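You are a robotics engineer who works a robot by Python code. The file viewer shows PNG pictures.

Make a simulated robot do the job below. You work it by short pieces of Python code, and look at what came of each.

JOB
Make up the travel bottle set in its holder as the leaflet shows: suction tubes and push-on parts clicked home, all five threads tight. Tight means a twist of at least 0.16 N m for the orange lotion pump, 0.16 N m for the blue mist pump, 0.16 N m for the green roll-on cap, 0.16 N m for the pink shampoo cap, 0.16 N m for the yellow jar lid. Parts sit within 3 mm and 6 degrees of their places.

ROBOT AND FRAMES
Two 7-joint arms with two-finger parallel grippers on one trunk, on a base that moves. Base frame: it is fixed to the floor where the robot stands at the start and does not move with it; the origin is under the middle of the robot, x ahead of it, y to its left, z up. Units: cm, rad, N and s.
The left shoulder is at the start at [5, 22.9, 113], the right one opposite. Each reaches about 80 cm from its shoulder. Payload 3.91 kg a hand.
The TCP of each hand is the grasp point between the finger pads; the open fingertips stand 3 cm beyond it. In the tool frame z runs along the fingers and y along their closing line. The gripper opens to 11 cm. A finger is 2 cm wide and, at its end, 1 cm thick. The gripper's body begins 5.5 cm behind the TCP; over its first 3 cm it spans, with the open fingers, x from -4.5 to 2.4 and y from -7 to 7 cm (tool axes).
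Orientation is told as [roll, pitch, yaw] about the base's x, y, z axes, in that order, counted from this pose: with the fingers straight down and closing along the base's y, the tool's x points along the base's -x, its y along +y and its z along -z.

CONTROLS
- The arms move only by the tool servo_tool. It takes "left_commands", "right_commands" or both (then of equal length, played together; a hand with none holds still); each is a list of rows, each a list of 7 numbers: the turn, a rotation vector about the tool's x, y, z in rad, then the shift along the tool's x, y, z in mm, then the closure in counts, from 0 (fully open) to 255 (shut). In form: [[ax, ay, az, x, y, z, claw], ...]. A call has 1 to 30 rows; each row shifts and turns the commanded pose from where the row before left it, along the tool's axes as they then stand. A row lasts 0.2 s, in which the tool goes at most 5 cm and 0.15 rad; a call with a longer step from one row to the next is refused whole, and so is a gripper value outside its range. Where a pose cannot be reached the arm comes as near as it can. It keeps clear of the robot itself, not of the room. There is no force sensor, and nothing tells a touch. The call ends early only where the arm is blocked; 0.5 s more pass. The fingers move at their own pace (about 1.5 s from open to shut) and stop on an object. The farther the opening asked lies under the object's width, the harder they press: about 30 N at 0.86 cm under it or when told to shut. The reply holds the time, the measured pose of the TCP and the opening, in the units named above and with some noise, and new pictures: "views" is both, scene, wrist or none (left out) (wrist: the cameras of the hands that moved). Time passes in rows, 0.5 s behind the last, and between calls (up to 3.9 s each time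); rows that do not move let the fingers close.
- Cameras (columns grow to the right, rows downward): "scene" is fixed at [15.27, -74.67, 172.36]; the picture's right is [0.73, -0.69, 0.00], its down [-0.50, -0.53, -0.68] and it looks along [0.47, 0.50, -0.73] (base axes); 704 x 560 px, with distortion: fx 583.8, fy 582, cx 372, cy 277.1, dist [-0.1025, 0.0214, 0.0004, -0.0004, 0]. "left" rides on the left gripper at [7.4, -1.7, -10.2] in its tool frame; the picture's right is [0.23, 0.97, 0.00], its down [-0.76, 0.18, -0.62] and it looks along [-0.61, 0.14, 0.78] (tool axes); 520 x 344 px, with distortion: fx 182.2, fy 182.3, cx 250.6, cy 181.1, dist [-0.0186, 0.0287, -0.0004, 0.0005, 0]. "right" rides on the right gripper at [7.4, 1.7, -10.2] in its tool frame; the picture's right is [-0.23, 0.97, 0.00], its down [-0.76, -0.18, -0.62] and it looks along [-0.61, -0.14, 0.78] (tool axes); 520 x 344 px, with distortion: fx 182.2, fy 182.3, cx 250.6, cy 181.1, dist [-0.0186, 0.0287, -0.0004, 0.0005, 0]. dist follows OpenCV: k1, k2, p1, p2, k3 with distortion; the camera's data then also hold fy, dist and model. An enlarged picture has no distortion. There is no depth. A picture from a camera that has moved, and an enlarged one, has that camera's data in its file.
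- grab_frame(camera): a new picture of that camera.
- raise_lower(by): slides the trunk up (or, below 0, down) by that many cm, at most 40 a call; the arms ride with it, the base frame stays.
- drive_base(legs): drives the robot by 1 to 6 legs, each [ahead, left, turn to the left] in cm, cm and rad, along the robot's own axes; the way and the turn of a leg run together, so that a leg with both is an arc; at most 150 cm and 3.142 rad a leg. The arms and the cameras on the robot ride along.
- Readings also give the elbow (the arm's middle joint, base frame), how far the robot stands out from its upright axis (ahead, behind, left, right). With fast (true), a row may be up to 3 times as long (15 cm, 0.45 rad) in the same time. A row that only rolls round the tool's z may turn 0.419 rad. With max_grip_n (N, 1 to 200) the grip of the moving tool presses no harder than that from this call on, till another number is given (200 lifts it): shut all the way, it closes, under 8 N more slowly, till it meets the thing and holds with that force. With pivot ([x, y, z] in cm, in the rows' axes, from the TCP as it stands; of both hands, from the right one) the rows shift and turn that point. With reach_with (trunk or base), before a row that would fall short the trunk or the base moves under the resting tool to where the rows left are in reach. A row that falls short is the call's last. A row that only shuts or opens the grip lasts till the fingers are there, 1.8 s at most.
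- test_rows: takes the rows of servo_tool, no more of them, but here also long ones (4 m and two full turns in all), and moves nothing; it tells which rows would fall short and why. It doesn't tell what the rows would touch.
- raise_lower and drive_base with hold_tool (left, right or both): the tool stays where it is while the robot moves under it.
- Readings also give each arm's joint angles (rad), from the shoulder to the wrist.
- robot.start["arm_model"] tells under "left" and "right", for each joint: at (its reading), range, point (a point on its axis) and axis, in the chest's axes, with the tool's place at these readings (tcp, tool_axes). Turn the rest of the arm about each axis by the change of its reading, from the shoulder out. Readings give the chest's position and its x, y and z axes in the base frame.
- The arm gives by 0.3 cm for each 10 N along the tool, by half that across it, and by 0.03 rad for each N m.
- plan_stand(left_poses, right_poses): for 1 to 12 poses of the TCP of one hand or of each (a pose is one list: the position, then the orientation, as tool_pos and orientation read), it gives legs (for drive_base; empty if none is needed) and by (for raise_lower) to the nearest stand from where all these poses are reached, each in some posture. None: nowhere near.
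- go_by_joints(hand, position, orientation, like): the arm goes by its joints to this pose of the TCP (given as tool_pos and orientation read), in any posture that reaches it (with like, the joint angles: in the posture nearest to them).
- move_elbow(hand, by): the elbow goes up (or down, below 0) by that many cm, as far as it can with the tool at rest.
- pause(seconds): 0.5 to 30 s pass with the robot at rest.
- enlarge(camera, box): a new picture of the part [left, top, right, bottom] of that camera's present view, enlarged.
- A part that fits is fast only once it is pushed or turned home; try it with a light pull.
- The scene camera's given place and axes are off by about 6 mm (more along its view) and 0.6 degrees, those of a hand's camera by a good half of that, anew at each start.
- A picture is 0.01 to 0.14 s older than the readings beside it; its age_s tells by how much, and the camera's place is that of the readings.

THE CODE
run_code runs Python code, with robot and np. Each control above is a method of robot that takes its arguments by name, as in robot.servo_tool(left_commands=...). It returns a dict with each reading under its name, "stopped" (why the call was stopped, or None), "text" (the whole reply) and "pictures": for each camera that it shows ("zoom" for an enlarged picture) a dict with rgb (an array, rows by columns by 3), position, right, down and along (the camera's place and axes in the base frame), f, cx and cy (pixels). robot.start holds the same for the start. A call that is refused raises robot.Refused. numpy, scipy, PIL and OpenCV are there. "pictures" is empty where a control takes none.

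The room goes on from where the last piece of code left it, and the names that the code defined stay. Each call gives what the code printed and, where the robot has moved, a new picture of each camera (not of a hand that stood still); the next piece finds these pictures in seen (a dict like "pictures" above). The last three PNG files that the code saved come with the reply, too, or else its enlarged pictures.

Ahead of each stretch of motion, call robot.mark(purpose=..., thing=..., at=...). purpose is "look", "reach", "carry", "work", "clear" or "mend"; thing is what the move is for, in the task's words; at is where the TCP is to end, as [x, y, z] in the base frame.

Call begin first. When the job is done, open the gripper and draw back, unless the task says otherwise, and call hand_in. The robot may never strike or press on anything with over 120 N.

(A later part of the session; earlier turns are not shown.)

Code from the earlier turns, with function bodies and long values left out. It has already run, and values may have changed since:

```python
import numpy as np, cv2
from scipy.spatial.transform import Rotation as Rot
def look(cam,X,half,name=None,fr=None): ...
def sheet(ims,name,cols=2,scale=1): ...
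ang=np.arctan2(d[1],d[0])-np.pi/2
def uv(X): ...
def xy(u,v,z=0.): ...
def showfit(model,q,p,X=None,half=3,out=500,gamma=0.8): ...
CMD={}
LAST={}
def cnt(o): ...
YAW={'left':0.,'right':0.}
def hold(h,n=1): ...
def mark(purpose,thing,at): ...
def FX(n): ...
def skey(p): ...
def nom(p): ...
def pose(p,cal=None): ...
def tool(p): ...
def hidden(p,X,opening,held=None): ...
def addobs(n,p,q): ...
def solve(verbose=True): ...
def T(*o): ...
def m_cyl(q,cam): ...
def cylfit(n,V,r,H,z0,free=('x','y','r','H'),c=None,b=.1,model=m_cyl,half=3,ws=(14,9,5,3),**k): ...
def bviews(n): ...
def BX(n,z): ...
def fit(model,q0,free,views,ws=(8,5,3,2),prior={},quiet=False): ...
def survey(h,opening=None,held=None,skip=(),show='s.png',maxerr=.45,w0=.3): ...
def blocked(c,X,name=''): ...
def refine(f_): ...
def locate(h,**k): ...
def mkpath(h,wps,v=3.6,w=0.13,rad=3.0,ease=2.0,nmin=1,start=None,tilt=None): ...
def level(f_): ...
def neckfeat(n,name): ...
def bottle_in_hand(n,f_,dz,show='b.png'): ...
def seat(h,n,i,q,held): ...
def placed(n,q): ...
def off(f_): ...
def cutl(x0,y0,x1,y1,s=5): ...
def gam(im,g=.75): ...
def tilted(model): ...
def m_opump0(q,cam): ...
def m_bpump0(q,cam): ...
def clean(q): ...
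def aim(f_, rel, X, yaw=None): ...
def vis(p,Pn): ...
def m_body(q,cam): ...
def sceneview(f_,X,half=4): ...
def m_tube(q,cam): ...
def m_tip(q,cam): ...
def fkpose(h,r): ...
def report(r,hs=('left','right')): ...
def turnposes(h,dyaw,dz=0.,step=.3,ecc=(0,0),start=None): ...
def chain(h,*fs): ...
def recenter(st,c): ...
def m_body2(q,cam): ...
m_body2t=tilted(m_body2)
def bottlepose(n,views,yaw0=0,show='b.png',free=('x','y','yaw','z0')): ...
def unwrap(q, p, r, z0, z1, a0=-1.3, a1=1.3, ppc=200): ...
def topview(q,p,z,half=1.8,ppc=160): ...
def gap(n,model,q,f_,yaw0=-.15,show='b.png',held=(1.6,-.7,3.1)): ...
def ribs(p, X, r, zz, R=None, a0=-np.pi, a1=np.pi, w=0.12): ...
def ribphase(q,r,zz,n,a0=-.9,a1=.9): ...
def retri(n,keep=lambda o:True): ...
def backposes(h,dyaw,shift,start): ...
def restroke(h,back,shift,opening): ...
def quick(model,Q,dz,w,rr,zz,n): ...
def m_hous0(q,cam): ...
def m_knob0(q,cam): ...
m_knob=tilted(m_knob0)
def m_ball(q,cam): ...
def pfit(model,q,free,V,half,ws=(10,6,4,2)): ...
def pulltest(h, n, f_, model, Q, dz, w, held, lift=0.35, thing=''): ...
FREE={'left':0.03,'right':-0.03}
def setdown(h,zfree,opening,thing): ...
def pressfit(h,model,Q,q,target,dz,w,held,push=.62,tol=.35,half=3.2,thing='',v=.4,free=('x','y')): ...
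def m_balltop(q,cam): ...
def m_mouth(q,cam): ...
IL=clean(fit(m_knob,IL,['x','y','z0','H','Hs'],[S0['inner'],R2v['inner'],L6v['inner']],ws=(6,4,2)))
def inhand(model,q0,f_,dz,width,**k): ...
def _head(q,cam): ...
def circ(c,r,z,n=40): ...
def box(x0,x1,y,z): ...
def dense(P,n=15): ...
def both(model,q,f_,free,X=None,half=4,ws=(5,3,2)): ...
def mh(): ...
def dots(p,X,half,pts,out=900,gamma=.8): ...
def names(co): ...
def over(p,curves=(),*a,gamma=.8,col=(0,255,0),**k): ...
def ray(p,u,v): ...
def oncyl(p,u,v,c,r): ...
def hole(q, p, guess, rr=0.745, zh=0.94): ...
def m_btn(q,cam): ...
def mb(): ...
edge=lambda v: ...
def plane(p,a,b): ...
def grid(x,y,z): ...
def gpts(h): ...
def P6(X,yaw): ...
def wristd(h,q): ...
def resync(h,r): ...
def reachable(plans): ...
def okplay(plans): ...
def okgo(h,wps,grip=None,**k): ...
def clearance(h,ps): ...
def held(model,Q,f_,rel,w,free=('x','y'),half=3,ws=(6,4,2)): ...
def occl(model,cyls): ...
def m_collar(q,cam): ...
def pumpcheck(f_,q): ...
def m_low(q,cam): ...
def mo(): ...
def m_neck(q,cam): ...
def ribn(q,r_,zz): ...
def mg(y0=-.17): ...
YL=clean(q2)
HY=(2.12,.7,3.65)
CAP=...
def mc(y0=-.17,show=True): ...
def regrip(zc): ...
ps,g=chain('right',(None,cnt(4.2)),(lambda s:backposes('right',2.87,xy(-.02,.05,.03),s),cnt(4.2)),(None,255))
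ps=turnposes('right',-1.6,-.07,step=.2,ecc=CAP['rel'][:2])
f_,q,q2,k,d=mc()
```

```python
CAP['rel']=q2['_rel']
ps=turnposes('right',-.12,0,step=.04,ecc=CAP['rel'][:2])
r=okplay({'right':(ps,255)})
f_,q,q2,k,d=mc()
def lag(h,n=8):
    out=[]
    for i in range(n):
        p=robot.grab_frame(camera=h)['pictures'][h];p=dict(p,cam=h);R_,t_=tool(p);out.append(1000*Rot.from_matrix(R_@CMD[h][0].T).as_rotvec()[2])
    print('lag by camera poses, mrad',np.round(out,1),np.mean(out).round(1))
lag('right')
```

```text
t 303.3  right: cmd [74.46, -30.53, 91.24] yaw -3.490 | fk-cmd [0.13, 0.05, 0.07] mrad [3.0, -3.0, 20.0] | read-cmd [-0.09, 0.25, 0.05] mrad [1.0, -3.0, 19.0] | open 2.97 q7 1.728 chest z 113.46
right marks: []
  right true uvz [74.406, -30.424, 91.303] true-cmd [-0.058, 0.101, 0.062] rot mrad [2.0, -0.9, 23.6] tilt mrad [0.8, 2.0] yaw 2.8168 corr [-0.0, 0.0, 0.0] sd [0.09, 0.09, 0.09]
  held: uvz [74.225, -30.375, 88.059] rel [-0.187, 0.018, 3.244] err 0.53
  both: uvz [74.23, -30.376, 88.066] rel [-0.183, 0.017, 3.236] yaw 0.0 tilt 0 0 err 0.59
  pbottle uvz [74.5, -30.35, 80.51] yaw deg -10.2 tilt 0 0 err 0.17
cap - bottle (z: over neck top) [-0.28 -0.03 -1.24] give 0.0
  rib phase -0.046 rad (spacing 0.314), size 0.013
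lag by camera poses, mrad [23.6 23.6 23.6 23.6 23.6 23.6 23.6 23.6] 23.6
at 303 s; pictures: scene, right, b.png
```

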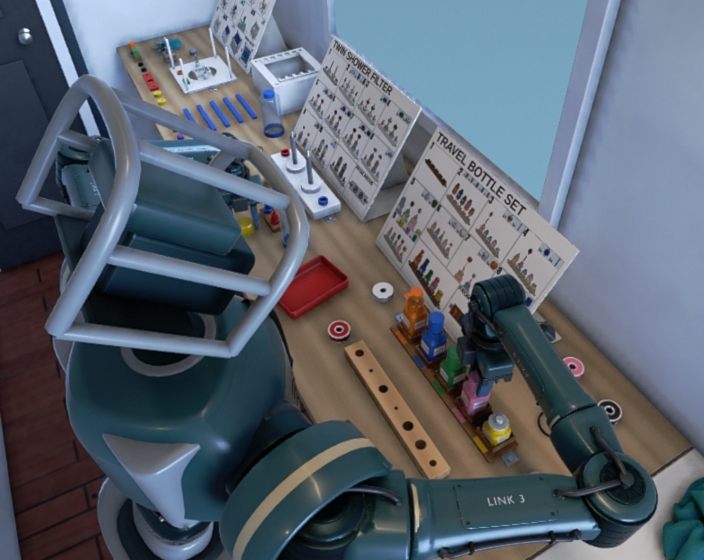

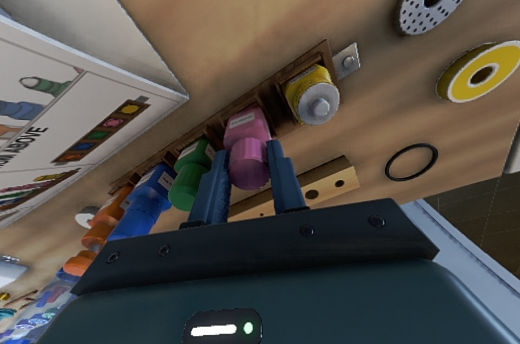

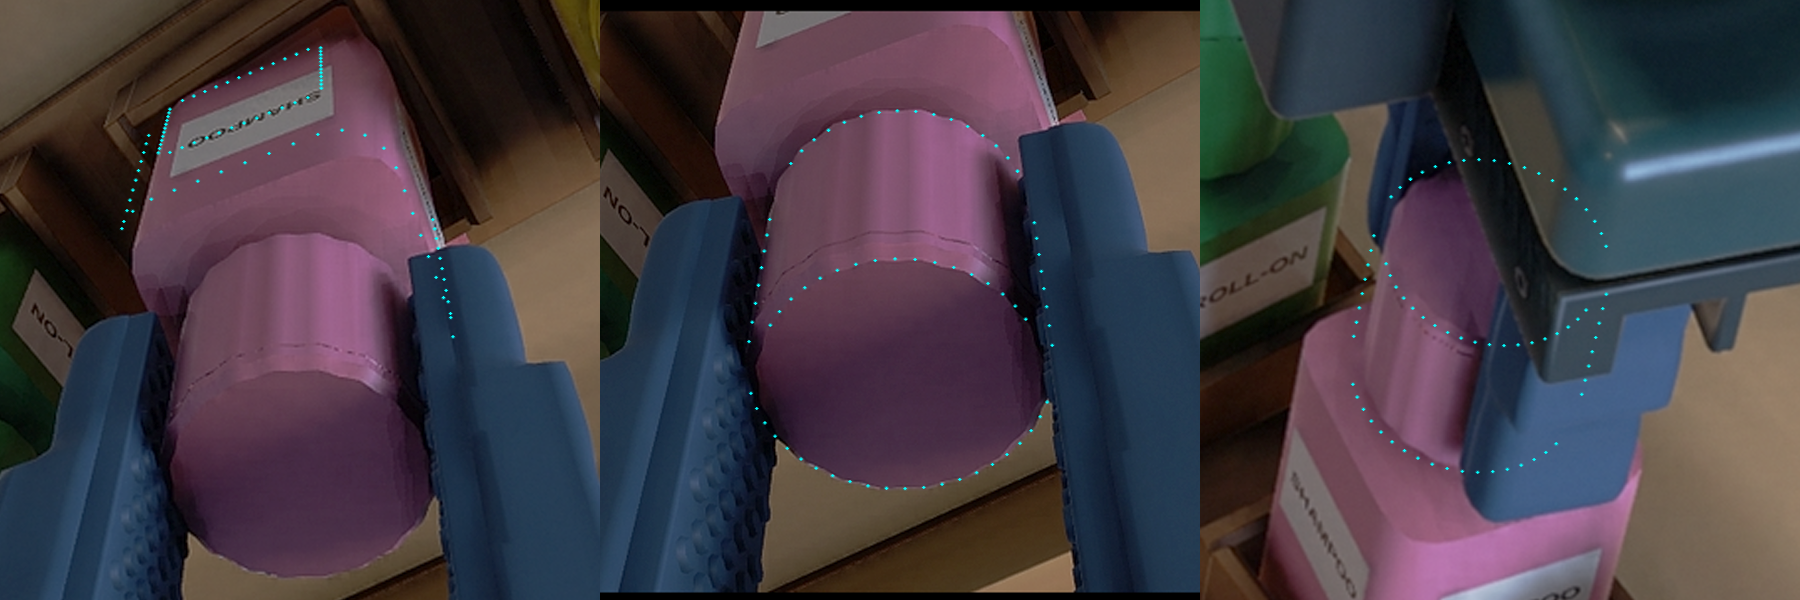

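```python
mark('work','pink shampoo bottle: turn it square',CMD['right'][1])
ps=turnposes('right',.2,.0,step=.1,ecc=CAP['rel'][:2])
r=okplay({'right':(ps,255)})
f_,q,q2,k,d=mc(0)
s=sceneview(f_,xy(74.45,-30.45,85),5);k=bottlepose('pbottle',[s],0,show='a.png',free=('x','y','yaw'))
```

```text
t 304.0  right: cmd [74.47, -30.49, 91.24] yaw -3.290 | fk-cmd [0.12, -0.03, 0.05] mrad [1.0, -2.0, -1.0] | read-cmd [-0.1, 0.2, 0.03] mrad [2.0, -0.0, -0.0] | open 2.96 q7 1.548 chest z 113.46
right marks: ['ysp', 'sieve1']
  right true uvz [74.589, -30.476, 91.297] true-cmd [0.117, 0.011, 0.057] rot mrad [1.9, -1.4, -1.0] tilt mrad [1.4, 1.9] yaw 2.9922 corr [0.09, 0.03, 0.14] sd [0.04, 0.03, 0.05]
  held: uvz [74.393, -30.444, 88.054] rel [-0.202, 0.004, 3.244] err 0.56
  both: uvz [74.393, -30.446, 88.054] rel [-0.202, 0.006, 3.243] yaw 0.0 tilt 0 0 err 0.53
  pbottle uvz [74.4, -30.44, 80.7] yaw deg -0.2 tilt 0 0 err 0.27
cap - bottle (z: over neck top) [-0.01 -0.   -1.25] give -0.0
  rib phase -0.044 rad (spacing 0.314), size 0.013
  pbottle uvz [74.41, -30.45, 80.67] yaw deg -0.6 tilt 0 0 err 0.12
at 304 s; pictures: scene, right, b.png, a.png
```

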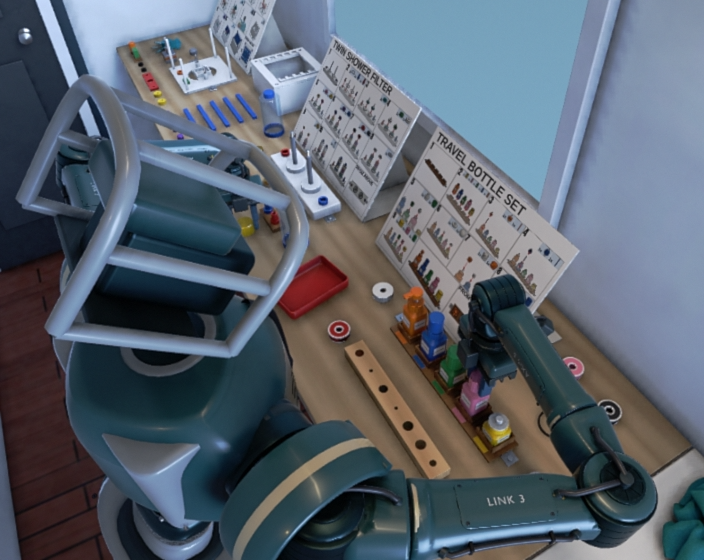

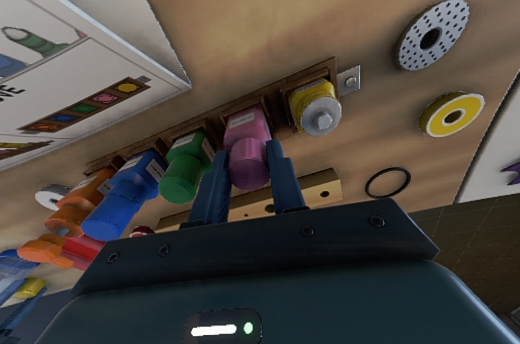

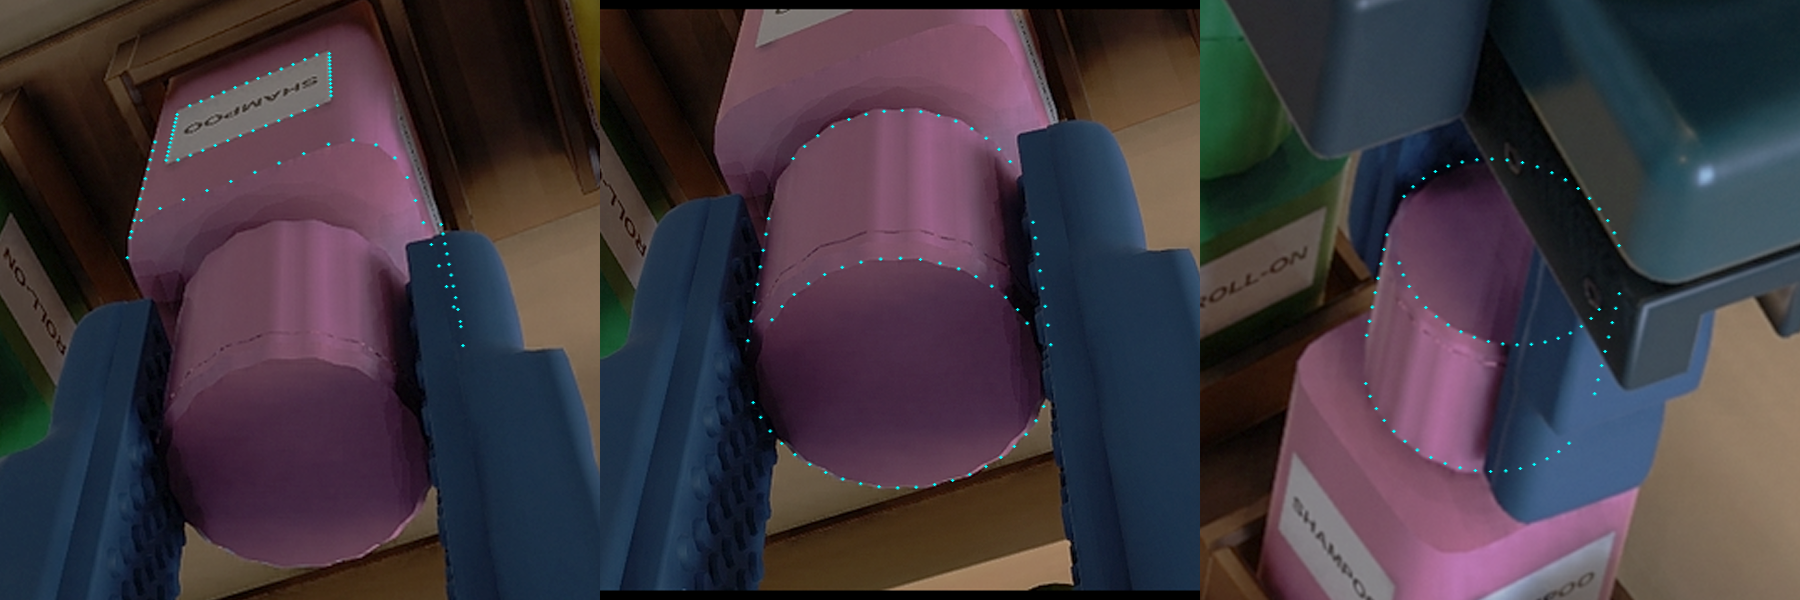

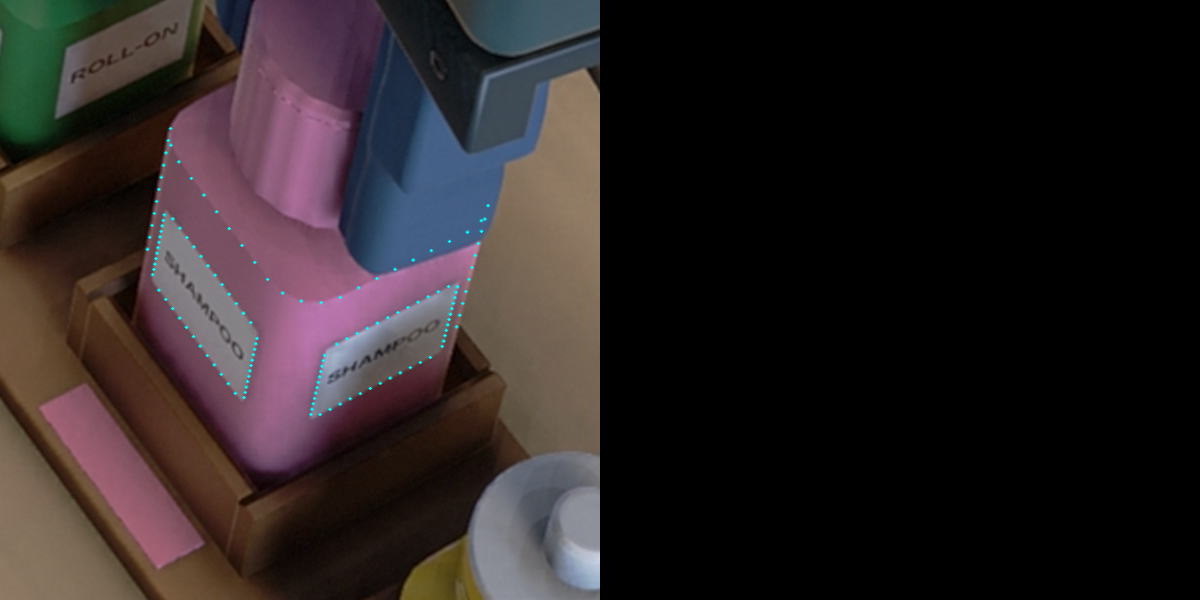

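```python
t0=CMD['right'][1];pk=xy(71,-60,100)
mark('clear','pink shampoo cap',pk)
ps=mkpath('right',[(np.r_[t0[:2],98.5],None),(pk,None)],rad=3,v=3.6);ps=[(*CMD['right'],YAW['right'])]*2+ps
r=okplay({'right':(ps,[cnt(4.3)]*7+[cnt(5.5)]*(len(ps)-7))})
LAST['hand']='left'
t0=CMD['left'][1];cj=xy(74.38,-37.04,85.82);ys=4.65
tg=cj+[0,0,7.4]
wps=[(np.r_[t0[:2],99.5],YAW['left']),(xy(70.5,-30,99),ys),(tg+[0,0,2.5],ys),(tg,ys)]
ps=mkpath('left',wps,rad=[3,4,4,2,3],w=.145,v=3.8);print([np.r_[uv(p[1]),p[2]].round(1).tolist() for p in ps])
mark('carry','yellow jar lid',cj+[0,0,3])
r=okplay({'left':(ps,None)})
f_=locate('left',held=HY,show=None)
q=held(m_cyl,YL,f_,np.array([0,0,3.55]),4.1,half=3.6);q2=both(m_cyl,q,f_,('x','y','z0'),X=cj+[0,0,3],half=6)
ph=look('left',cj,4.5,fr=f_);ph['hide']=(4.1,HY);nom(ph)
il=fit(m_knob,dict(IL,x=cj[0],y=cj[1],z0=cj[2]),['x','y','z0'],[ph,q2['_s']],ws=(8,5,3,2));print(uv([il['x'],il['y'],il['z0']]))
k=bottlepose('yjar',[ph,q2['_s']],0,show=None)
sheet([showfit(m_knob,il,ph,half=3.5,out=600),showfit(m_knob,il,q2['_s'],half=3.5,out=600),showfit(m_cyl,q2,q2['_s'],half=3.5,out=600)],'b.png',3)
```

```text
t 307.4  right: cmd [71.0, -60.0, 100.0] yaw -3.290 | fk-cmd [0.05, 0.07, -0.03] mrad [0.0, -2.0, 2.0] | read-cmd [-0.13, -0.03, -0.02] mrad [2.0, -1.0, 4.0] | open 5.49 q7 0.845 chest z 113.67
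[[55.9, 34.6, 84.5, 4.5], [55.9, 34.6, 87.2, 4.5], [55.9, 34.6, 90.9, 4.5], [55.9, 34.6, 94.5, 4.5], [55.9, 34.3, 98.2, 4.5], [56.6, 31.2, 99.5, 4.5], [57.5, 27.6, 99.4, 4.5], [58.3, 24.1, 99.4, 4.5], [59.1, 20.5, 99.4, 4.5], [59.9, 16.9, 99.4, 4.5], [60.7, 13.3, 99.3, 4.5], [61.5, 9.8, 99.3, 4.6], [62.3, 6.2, 99.3, 4.6], [63.1, 2.6, 99.3, 4.6], [63.9, -1.0, 99.2, 4.6], [64.7, -4.6, 99.2, 4.6], [65.6, -8.1, 99.2, 4.6], [66.4, -11.7, 99.1, 4.6], [67.2, -15.3, 99.1, 4.6], [68.0, -18.9, 99.1, 4.6], [68.8, -22.4, 99.1, 4.6], [69.6, -26.0, 99.0, 4.6], [70.6, -29.5, 98.7, 4.6], [72.0, -32.8, 97.7, 4.6], [73.6, -35.7, 96.2, 4.6], [74.4, -37.0, 94.1, 4.6], [74.4, -37.0, 93.2, 4.6]]
t 313.3  left: cmd [74.38, -37.04, 93.22] yaw 4.650 | fk-cmd [0.17, 0.05, 0.3] mrad [3.0, 2.0, 7.0] | read-cmd [0.13, 0.05, 0.18] mrad [4.0, 3.0, 5.0] | open 4.03 q7 2.625 chest z 113.7
left marks: ['ksp', 'lab4', 'oring']
  left true uvz [74.599, -36.876, 93.423] true-cmd [0.219, 0.164, 0.203] rot mrad [2.4, 4.1, 2.9] tilt mrad [-4.1, 2.4] yaw -1.6303 corr [0.13, 0.03, 0.06] sd [0.02, 0.02, 0.02]
  held: uvz [74.61, -36.878, 89.873] rel [-0.009, 0.026, 3.55] err 0.59
  both: uvz [74.601, -36.868, 89.873] rel [0.001, 0.016, 3.55] yaw 0.0 tilt 0 0 err 0.56
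{'x': 62.929, 'y': -54.212, 'z0': 85.815, '_err': 0.199, '_n': 107.0}
[ 74.38 -36.97  85.81]
  yjar uvz [74.45, -36.99, 80.64] yaw deg -0.3 tilt 0 0 err 0.42
at 313 s; pictures: scene, right, left, b.png
```

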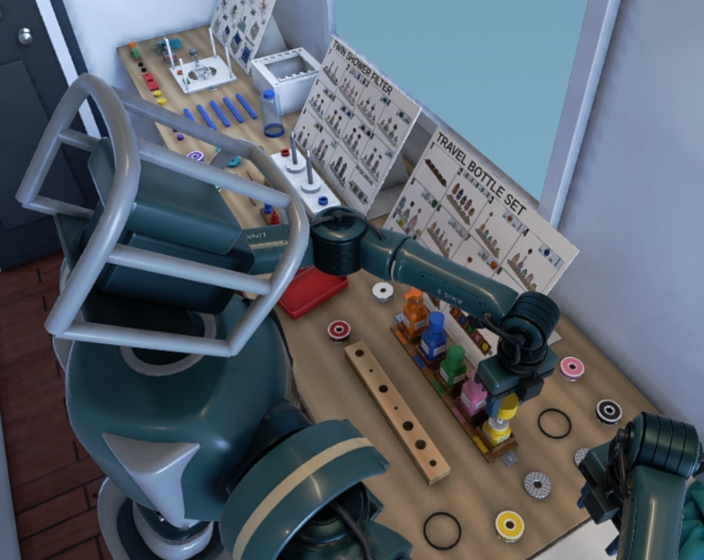

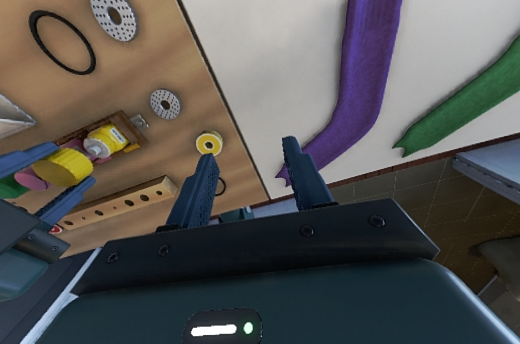

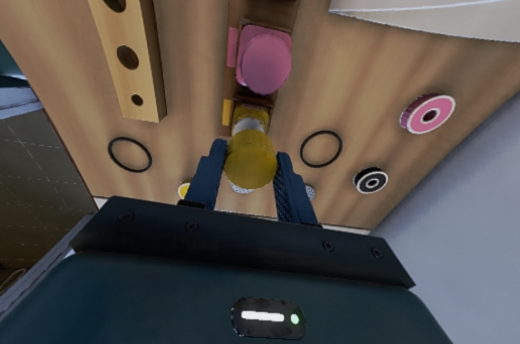

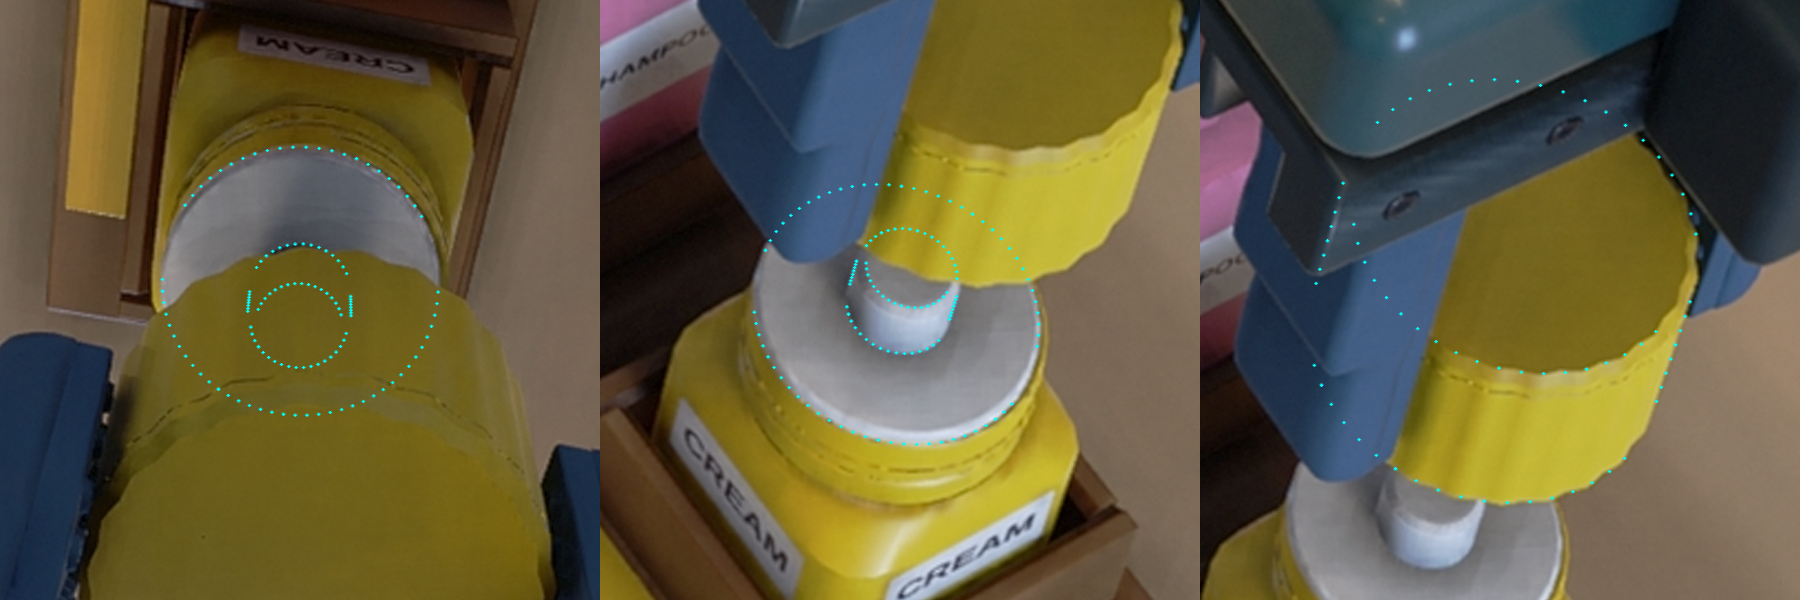

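```python
CAP=dict(h='left',Q=YL,rel=np.array([-.004,.02,3.55]),w=4.1,held=HY,bottle='yjar',c=xy(74.41,-36.985,85.82),rr=1.925,zz=2.72,n=26)
ys=4.93
tg=aim(f_,CAP['rel'],CAP['c']+[0,0,.55],yaw=ys)
mark('carry','yellow jar lid',tg)
r=okgo('left',[(tg+[0,0,1.8],ys-.05),(tg,ys)],v=.9,rad=.4,ease=1,w=.12)
f_,q,q2,k,d=mc(0);FREE['left']=off(f_)[2]
p=q['_p'];R_=tool(p)[0]@np.diag([1.,-1,-1]);a,rr,g=ribs(p,q['_X'],1.925,2.72,R=R_,a0=-.9,a1=.9,w=.07)
for n in range(20,32):
    A=np.stack([np.cos(n*a),np.sin(n*a),1+0*a,np.cos(a),np.sin(a)],1);c=np.linalg.lstsq(A*g[:,None]**.5,rr*g**.5,rcond=None)[0];print(n,round(np.hypot(c[0],c[1]),4),end=' | ')
fr=locate('right',held=None,show=None);pr=look('right',CAP['c'],4,fr=fr);nom(pr)
sheet([showfit(m_cyl,q,pr,X=CAP['c'],half=5,out=700),showfit(m_body2t,k,pr,X=CAP['c'],half=5,out=700)],'a.png',2)
```

```text
t 314.7  left: cmd [74.19, -37.15, 89.72] yaw 4.930 | fk-cmd [0.16, 0.3, 0.16] mrad [3.0, -2.0, 9.0] | read-cmd [0.13, 0.47, 0.12] mrad [2.0, -2.0, 9.0] | open 4.03 q7 2.908 chest z 113.71
left marks: ['lab3', 'lab4', 'oring']
  left true uvz [74.428, -36.828, 89.804] true-cmd [0.241, 0.326, 0.086] rot mrad [0.8, 0.2, 5.6] tilt mrad [-0.2, 0.8] yaw -1.3476 corr [0.05, -0.03, 0.07] sd [0.02, 0.01, 0.02]
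  held: uvz [74.444, -36.829, 86.254] rel [-0.008, 0.015, 3.55] err 0.41
  both: uvz [74.44, -36.823, 86.267] rel [-0.001, 0.013, 3.536] yaw 0.0 tilt 0 0 err 0.4
  yjar uvz [74.46, -37.0, 80.61] yaw deg -0.4 tilt 0 0 err 0.35
cap - bottle (z: over neck top) [-0.02  0.17  0.43] give 0.28
  rib phase 0.026 rad (spacing 0.242), size 0.009
20 0.0019 | 21 0.0062 | 22 0.0121 | 23 0.0166 | 24 0.0172 | 25 0.0144 | 26 0.0093 | 27 0.0037 | 28 0.0002 | 29 0.0008 | 30 0.0018 | 31 0.0037 | right marks: ['ysp', 'sieve1', 'sieve2', 'lab4']
  right true uvz [71.208, -59.939, 100.012] true-cmd [0.208, 0.061, 0.012] rot mrad [-0.8, 0.2, 2.5] tilt mrad [-0.2, -0.8] yaw 2.9957 corr [0.15, 0.08, -0.01] sd [0.03, 0.02, 0.03]
at 315 s; pictures: scene, left, b.png, a.png
```

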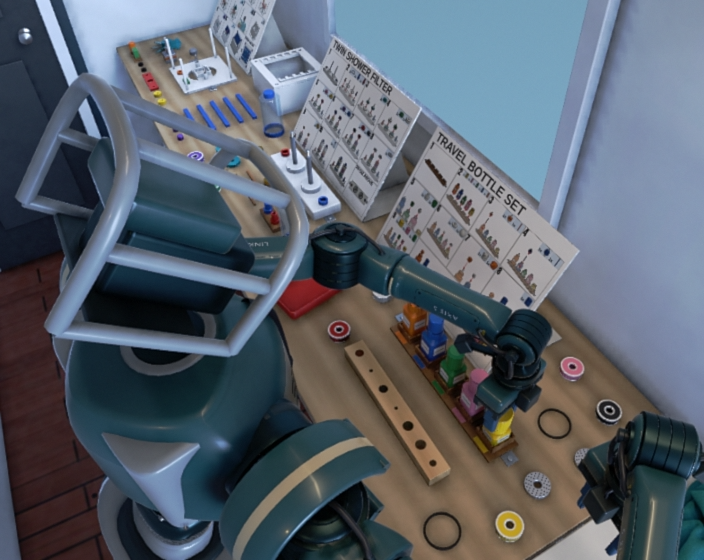

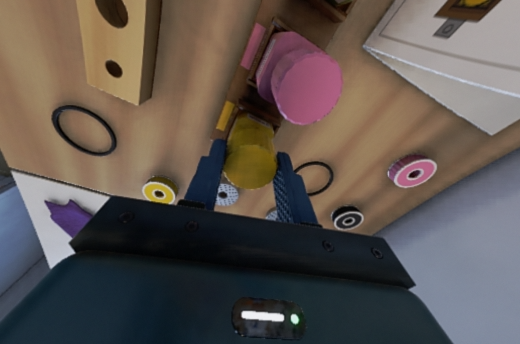

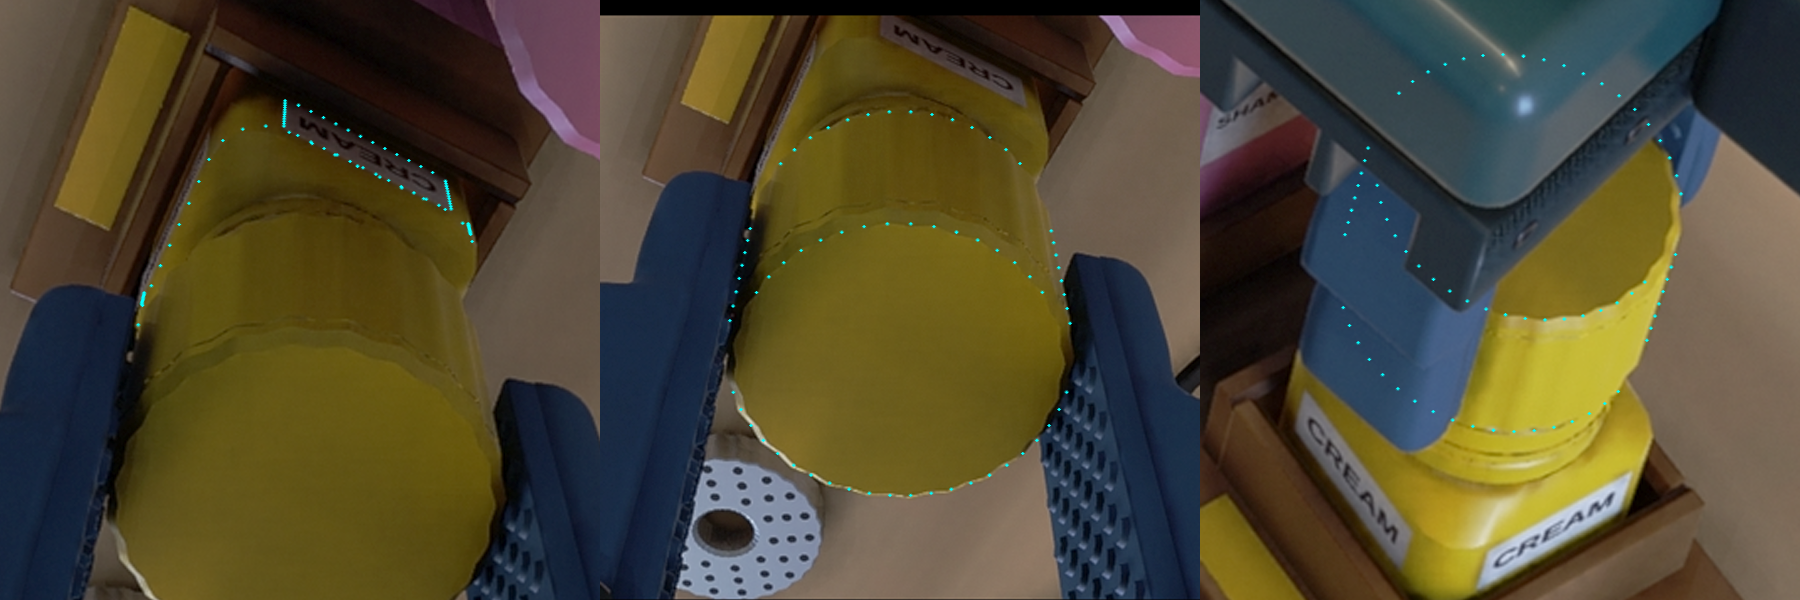

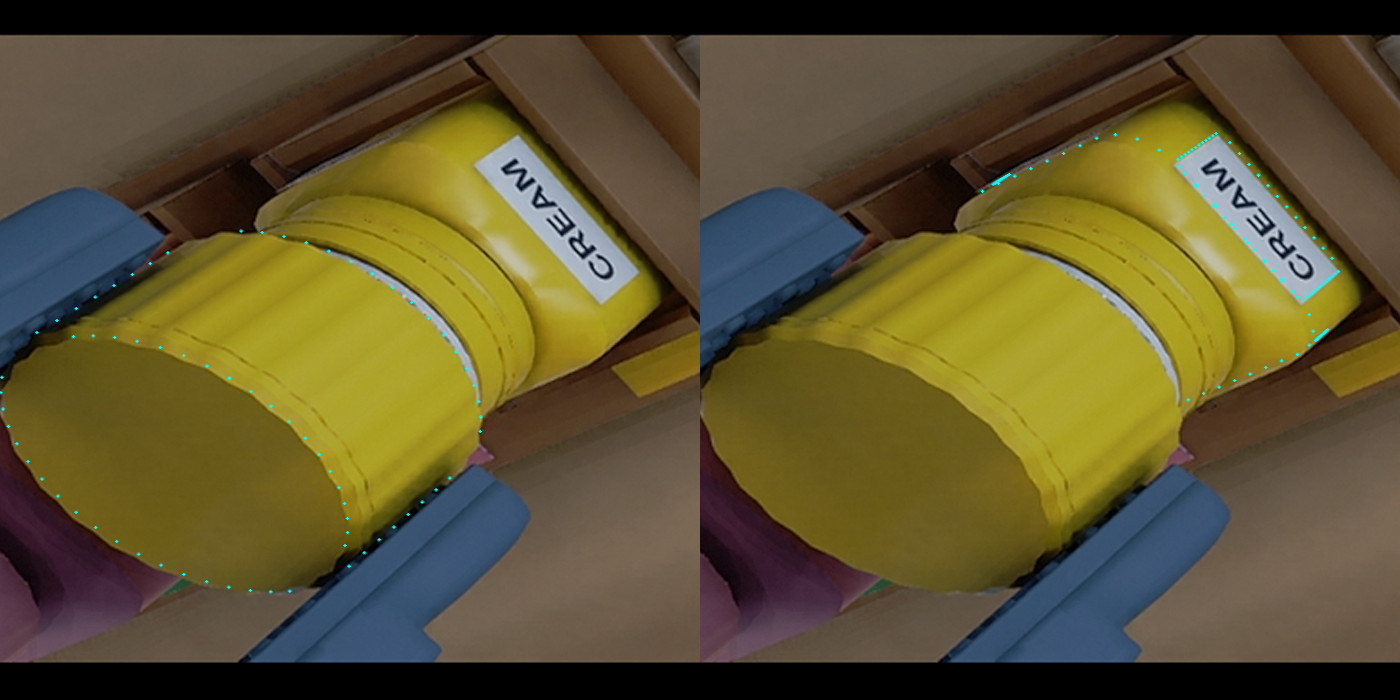

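```python
CAP['n']=24
print(r['left_joint angles'],r['left_elbow'],uv(r['left_elbow']).round(1))
tg=CMD['left'][1]+xy(0,-.17,-.05)
r=okgo('left',[(tg,None)],v=.1,ease=1)
print(r['left_joint angles'])
f_,q,q2,k,d=mc(0)
```

```text
[1.417, -0.41, -1.536, 0.911, -1.744, 1.562, 2.908] [54.59, -25.26, 109.5] [ 59.1 -11.  109.5]
t 315.8  left: cmd [74.19, -37.32, 89.67] yaw 4.930 | fk-cmd [0.21, 0.52, 0.13] mrad [1.0, -1.0, 16.0] | read-cmd [0.15, 0.52, 0.06] mrad [2.0, -3.0, 14.0] | open 4.03 q7 2.913 chest z 113.71
[1.415, -0.408, -1.536, 0.911, -1.744, 1.56, 2.913]
left marks: ['lab3', 'lab4', 'oring']
  left true uvz [74.483, -36.733, 89.725] true-cmd [0.296, 0.591, 0.057] rot mrad [1.3, -0.6, 13.6] tilt mrad [0.6, 1.3] yaw -1.3396 corr [0.15, -0.08, -0.05] sd [0.02, 0.02, 0.02]
  held: uvz [74.504, -36.735, 86.175] rel [-0.012, 0.017, 3.55] err 0.38
  both: uvz [74.504, -36.735, 86.179] rel [-0.011, 0.017, 3.546] yaw 0.0 tilt 0 0 err 0.35
  yjar uvz [74.46, -37.0, 80.62] yaw deg -0.4 tilt 0 0 err 0.33
cap - bottle (z: over neck top) [0.04 0.27 0.35] give -0.03
  rib phase 0.038 rad (spacing 0.262), size 0.016
at 316 s; pictures: scene, b.png
```

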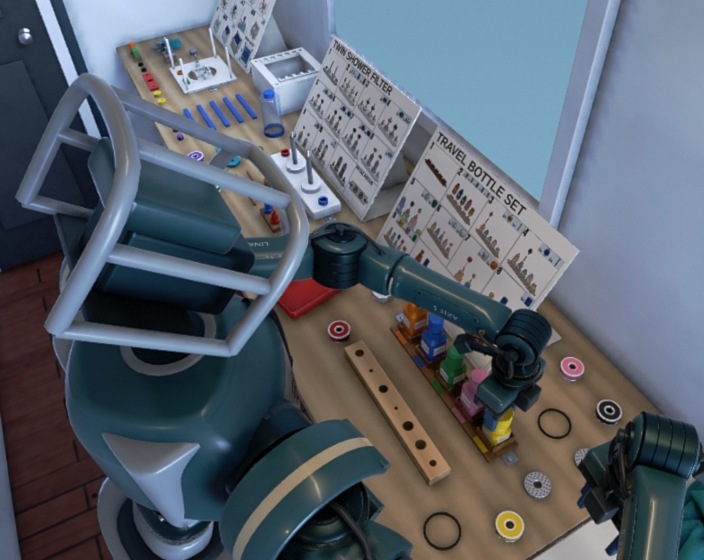

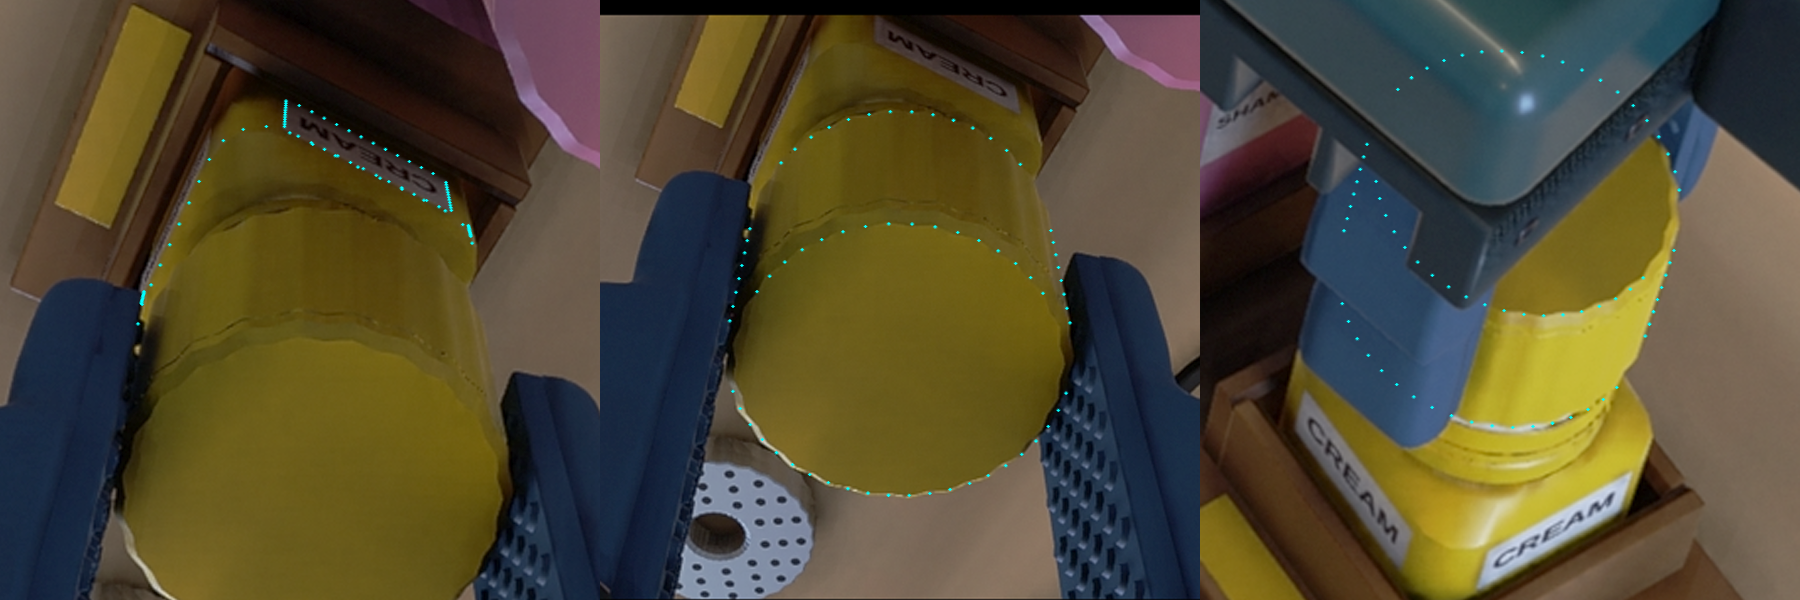

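```python
tg=CMD['left'][1]+xy(.1,.45,.55)
mark('carry','yellow jar lid',CAP['c']+[0,0,3])
r=okgo('left',[(tg,None)],v=.4,ease=1)
r=robot.drive_base(legs=[[0,0,-.15]],hold_tool='left')
print(r['stopped'],uv(np.r_[r['robot x, y, heading'][:2],0]).round(2),r['robot x, y, heading'][2]-ang,r['left_joint angles'])
y0=YAW['left']
for h in('left','right'): resync(h,r)
YAW['left']+=2*np.pi*round((y0-YAW['left'])/(2*np.pi))
report(r)
f_,q,q2,k,d=mc(0)
```

```text
t 316.6  left: cmd [74.29, -36.87, 90.22] yaw 4.930 | fk-cmd [0.12, 0.28, 0.25] mrad [1.0, -4.0, 4.0] | read-cmd [0.23, 0.37, 0.09] mrad [-1.0, -2.0, 7.0] | open 4.03 q7 2.908 chest z 113.71
None [ 29.47 -25.74   0.  ] 0.057808310390290385 [1.279, -0.201, -1.306, 1.143, -1.967, 1.735, 3.007]
t 318.6  left: cmd [74.45, -36.4, 90.35] yaw 4.936 | fk-cmd [-0.02, 0.05, -0.08] mrad [1.0, 3.0, -1.0] | read-cmd [0.0, 0.0, 0.0] mrad [-1.0, 4.0, 0.0] | open 4.03 q7 3.007 chest z 113.32
t 318.6  right: cmd [65.44, -65.8, 100.2] yaw 2.846 | fk-cmd [0.06, 0.21, -0.24] mrad [-0.0, -0.0, 1.0] | read-cmd [0.0, 0.0, 0.0] mrad [-1.0, -3.0, -0.0] | open 5.49 q7 0.848 chest z 113.32
left marks: ['lab3', 'lab4', 'oring']
  left true uvz [74.544, -36.395, 90.288] true-cmd [0.094, 0.009, -0.062] rot mrad [0.2, 4.5, -1.5] tilt mrad [-4.5, 0.2] yaw -1.3487 corr [0.07, -0.02, -0.01] sd [0.02, 0.02, 0.02]
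  held: uvz [74.554, -36.4, 86.738] rel [-0.011, 0.023, 3.55] err 0.38
  both: uvz [74.553, -36.399, 86.738] rel [-0.01, 0.023, 3.55] yaw 0.0 tilt 0 0 err 0.44
  yjar uvz [74.46, -37.0, 80.61] yaw deg -0.4 tilt 0 0 err 0.38
cap - bottle (z: over neck top) [0.09 0.6  0.92] give -0.15
  rib phase 0.035 rad (spacing 0.262), size 0.017
at 319 s; pictures: scene, right, left, b.png
```

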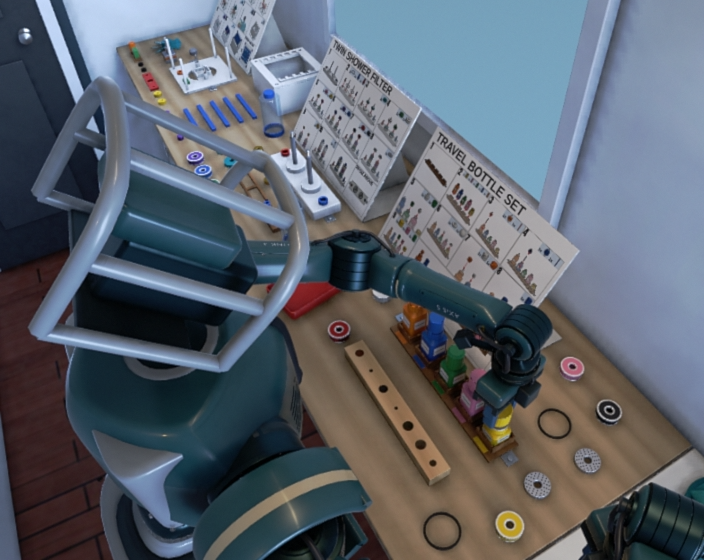

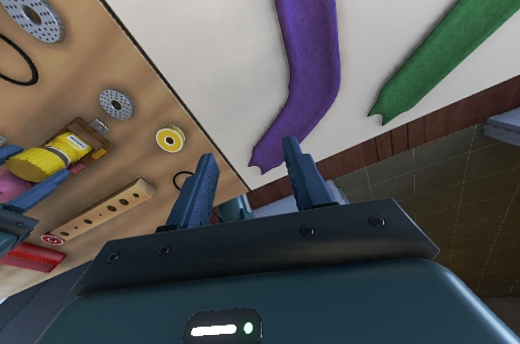

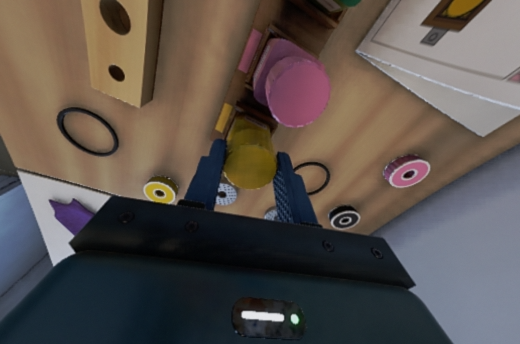

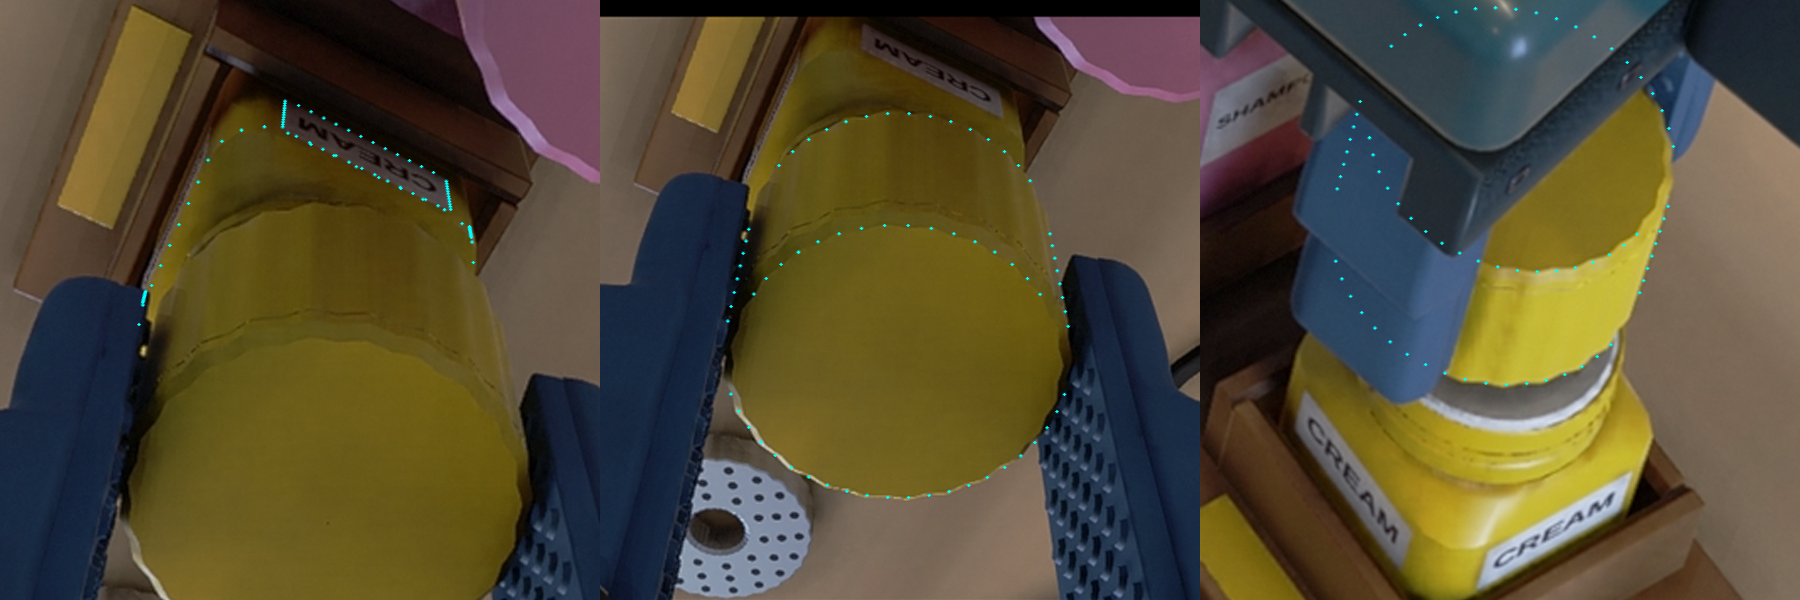

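```python
print('elbow',uv(r['left_elbow']).round(1))
tg=CMD['left'][1]+xy(-.11,-.59,-.45)
r=okgo('left',[(tg,4.84)],v=.35,ease=1,w=.06)
print(r['left_joint angles'],'elbow',uv(r['left_elbow']).round(1))
f_,q,q2,k,d=mc(0);FREE['left']=off(f_)[2]
```

```text
elbow [ 62.5  -9.2 105.1]
t 319.7  left: cmd [74.34, -36.99, 89.9] yaw 4.840 | fk-cmd [-0.04, 0.09, -0.06] mrad [2.0, 3.0, 6.0] | read-cmd [-0.09, 0.07, 0.03] mrad [2.0, 3.0, 6.0] | open 4.03 q7 2.92 chest z 113.32
[1.281, -0.216, -1.323, 1.124, -1.962, 1.719, 2.92] elbow [ 62.3  -9.8 105.3]
left marks: ['ksp', 'sieve1', 'lab3', 'lab4', 'oring']
  left true uvz [74.34, -37.002, 89.827] true-cmd [-0.001, -0.008, -0.073] rot mrad [-0.4, 2.6, 2.6] tilt mrad [-2.6, -0.4] yaw -1.4406 corr [0.11, -0.07, -0.02] sd [0.01, 0.01, 0.02]
  held: uvz [74.347, -37.011, 86.277] rel [-0.01, 0.016, 3.55] err 0.47
  both: uvz [74.333, -36.987, 86.324] rel [0.017, 0.005, 3.503] yaw 0.0 tilt 0 0 err 0.52
  yjar uvz [74.46, -37.0, 80.63] yaw deg -0.4 tilt 0 0 err 0.32
cap - bottle (z: over neck top) [-0.11 -0.01  0.46] give -0.16
  rib phase 0.032 rad (spacing 0.262), size 0.017
at 320 s; pictures: scene, left, b.png
```

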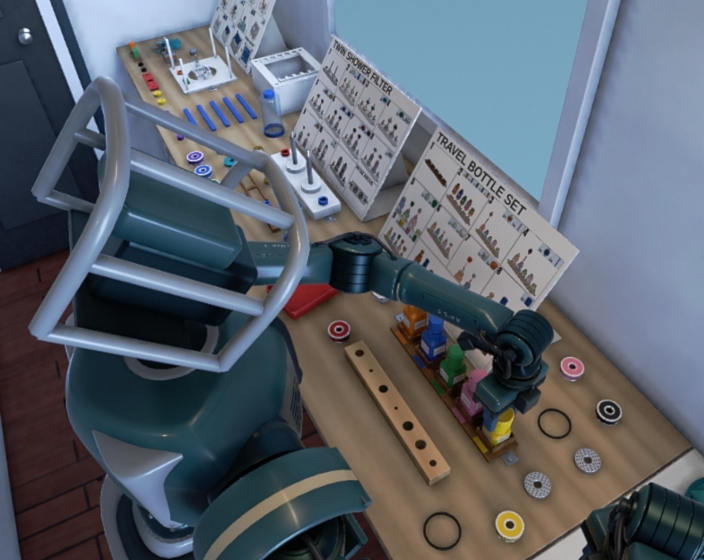

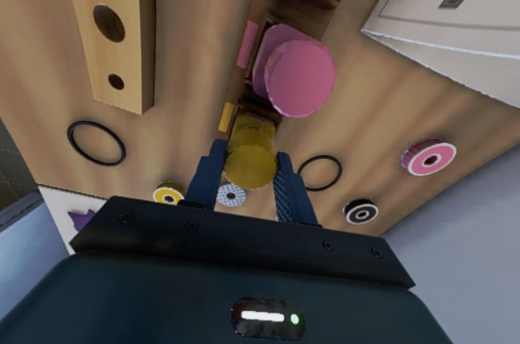

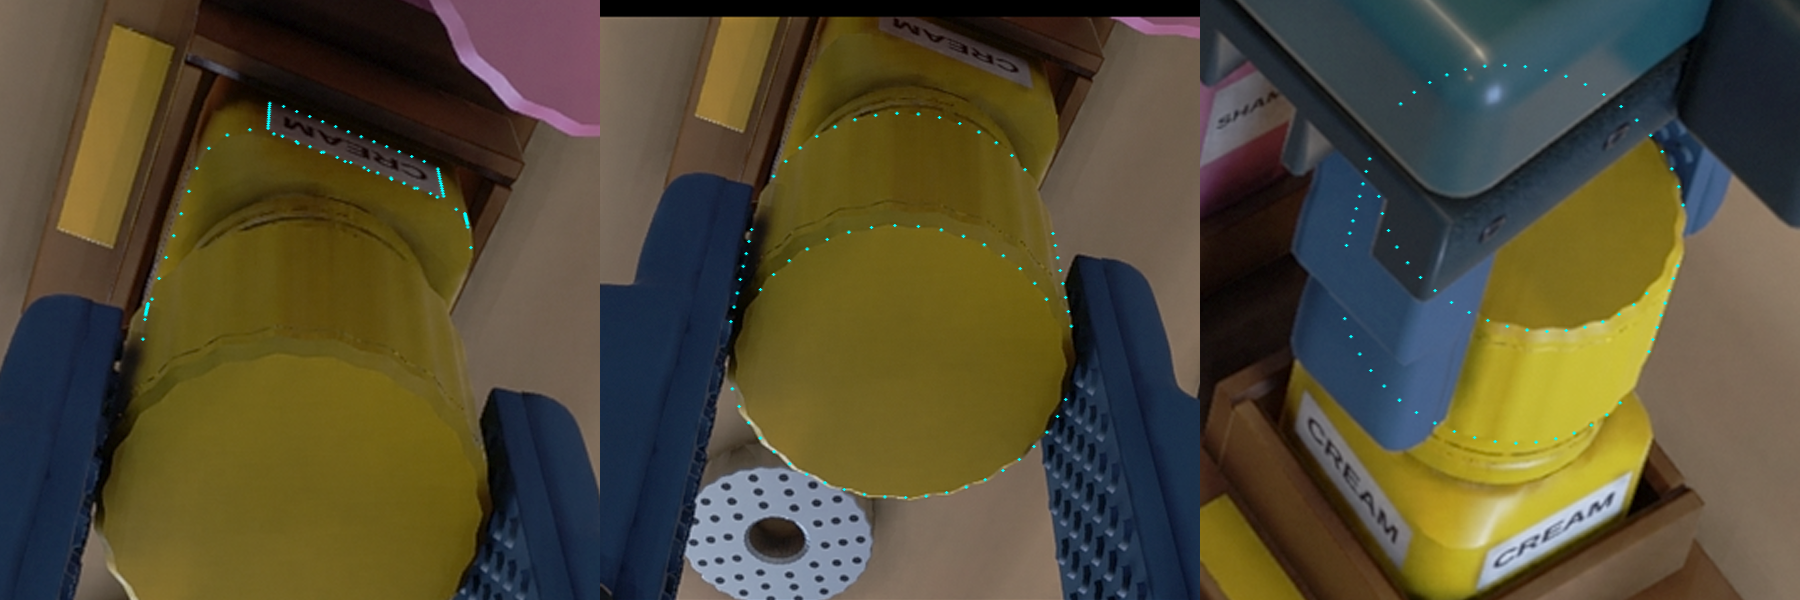

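```python
CAP['rel']=np.array([0,.012,3.53])
tg=CMD['left'][1]+xy(.09,.005,-1.35)
mark('carry','yellow jar lid',tg)
r=okgo('left',[(tg+[0,0,1.28],None),(tg,None)],v=.35,rad=.05,ease=1)
f_,q,q2,k,d=mc(0)
```

```text
t 321.0  left: cmd [74.43, -36.99, 88.55] yaw 4.840 | fk-cmd [-0.01, 0.05, 0.16] mrad [1.0, 3.0, -3.0] | read-cmd [-0.04, 0.14, 0.24] mrad [1.0, 3.0, -5.0] | open 4.03 q7 2.901 chest z 113.33
left marks: ['lab3', 'lab4']
  left true uvz [74.493, -36.993, 88.688] true-cmd [0.062, -0.003, 0.138] rot mrad [0.5, 2.6, -4.7] tilt mrad [-2.6, 0.5] yaw -1.4479 corr [0.05, 0.03, -0.0] sd [0.01, 0.01, 0.02]
  held: uvz [74.5, -36.993, 85.158] rel [-0.004, 0.016, 3.53] err 0.42
  both: uvz [74.492, -36.981, 85.179] rel [0.009, 0.009, 3.509] yaw 0.0 tilt 0 0 err 0.53
  yjar uvz [74.51, -36.97, 80.62] yaw deg -0.3 tilt 0 0 err 0.3
cap - bottle (z: over neck top) [-0.01 -0.02 -0.66] give 0.21
  rib phase 0.034 rad (spacing 0.262), size 0.017
at 321 s; pictures: scene, left, b.png
```

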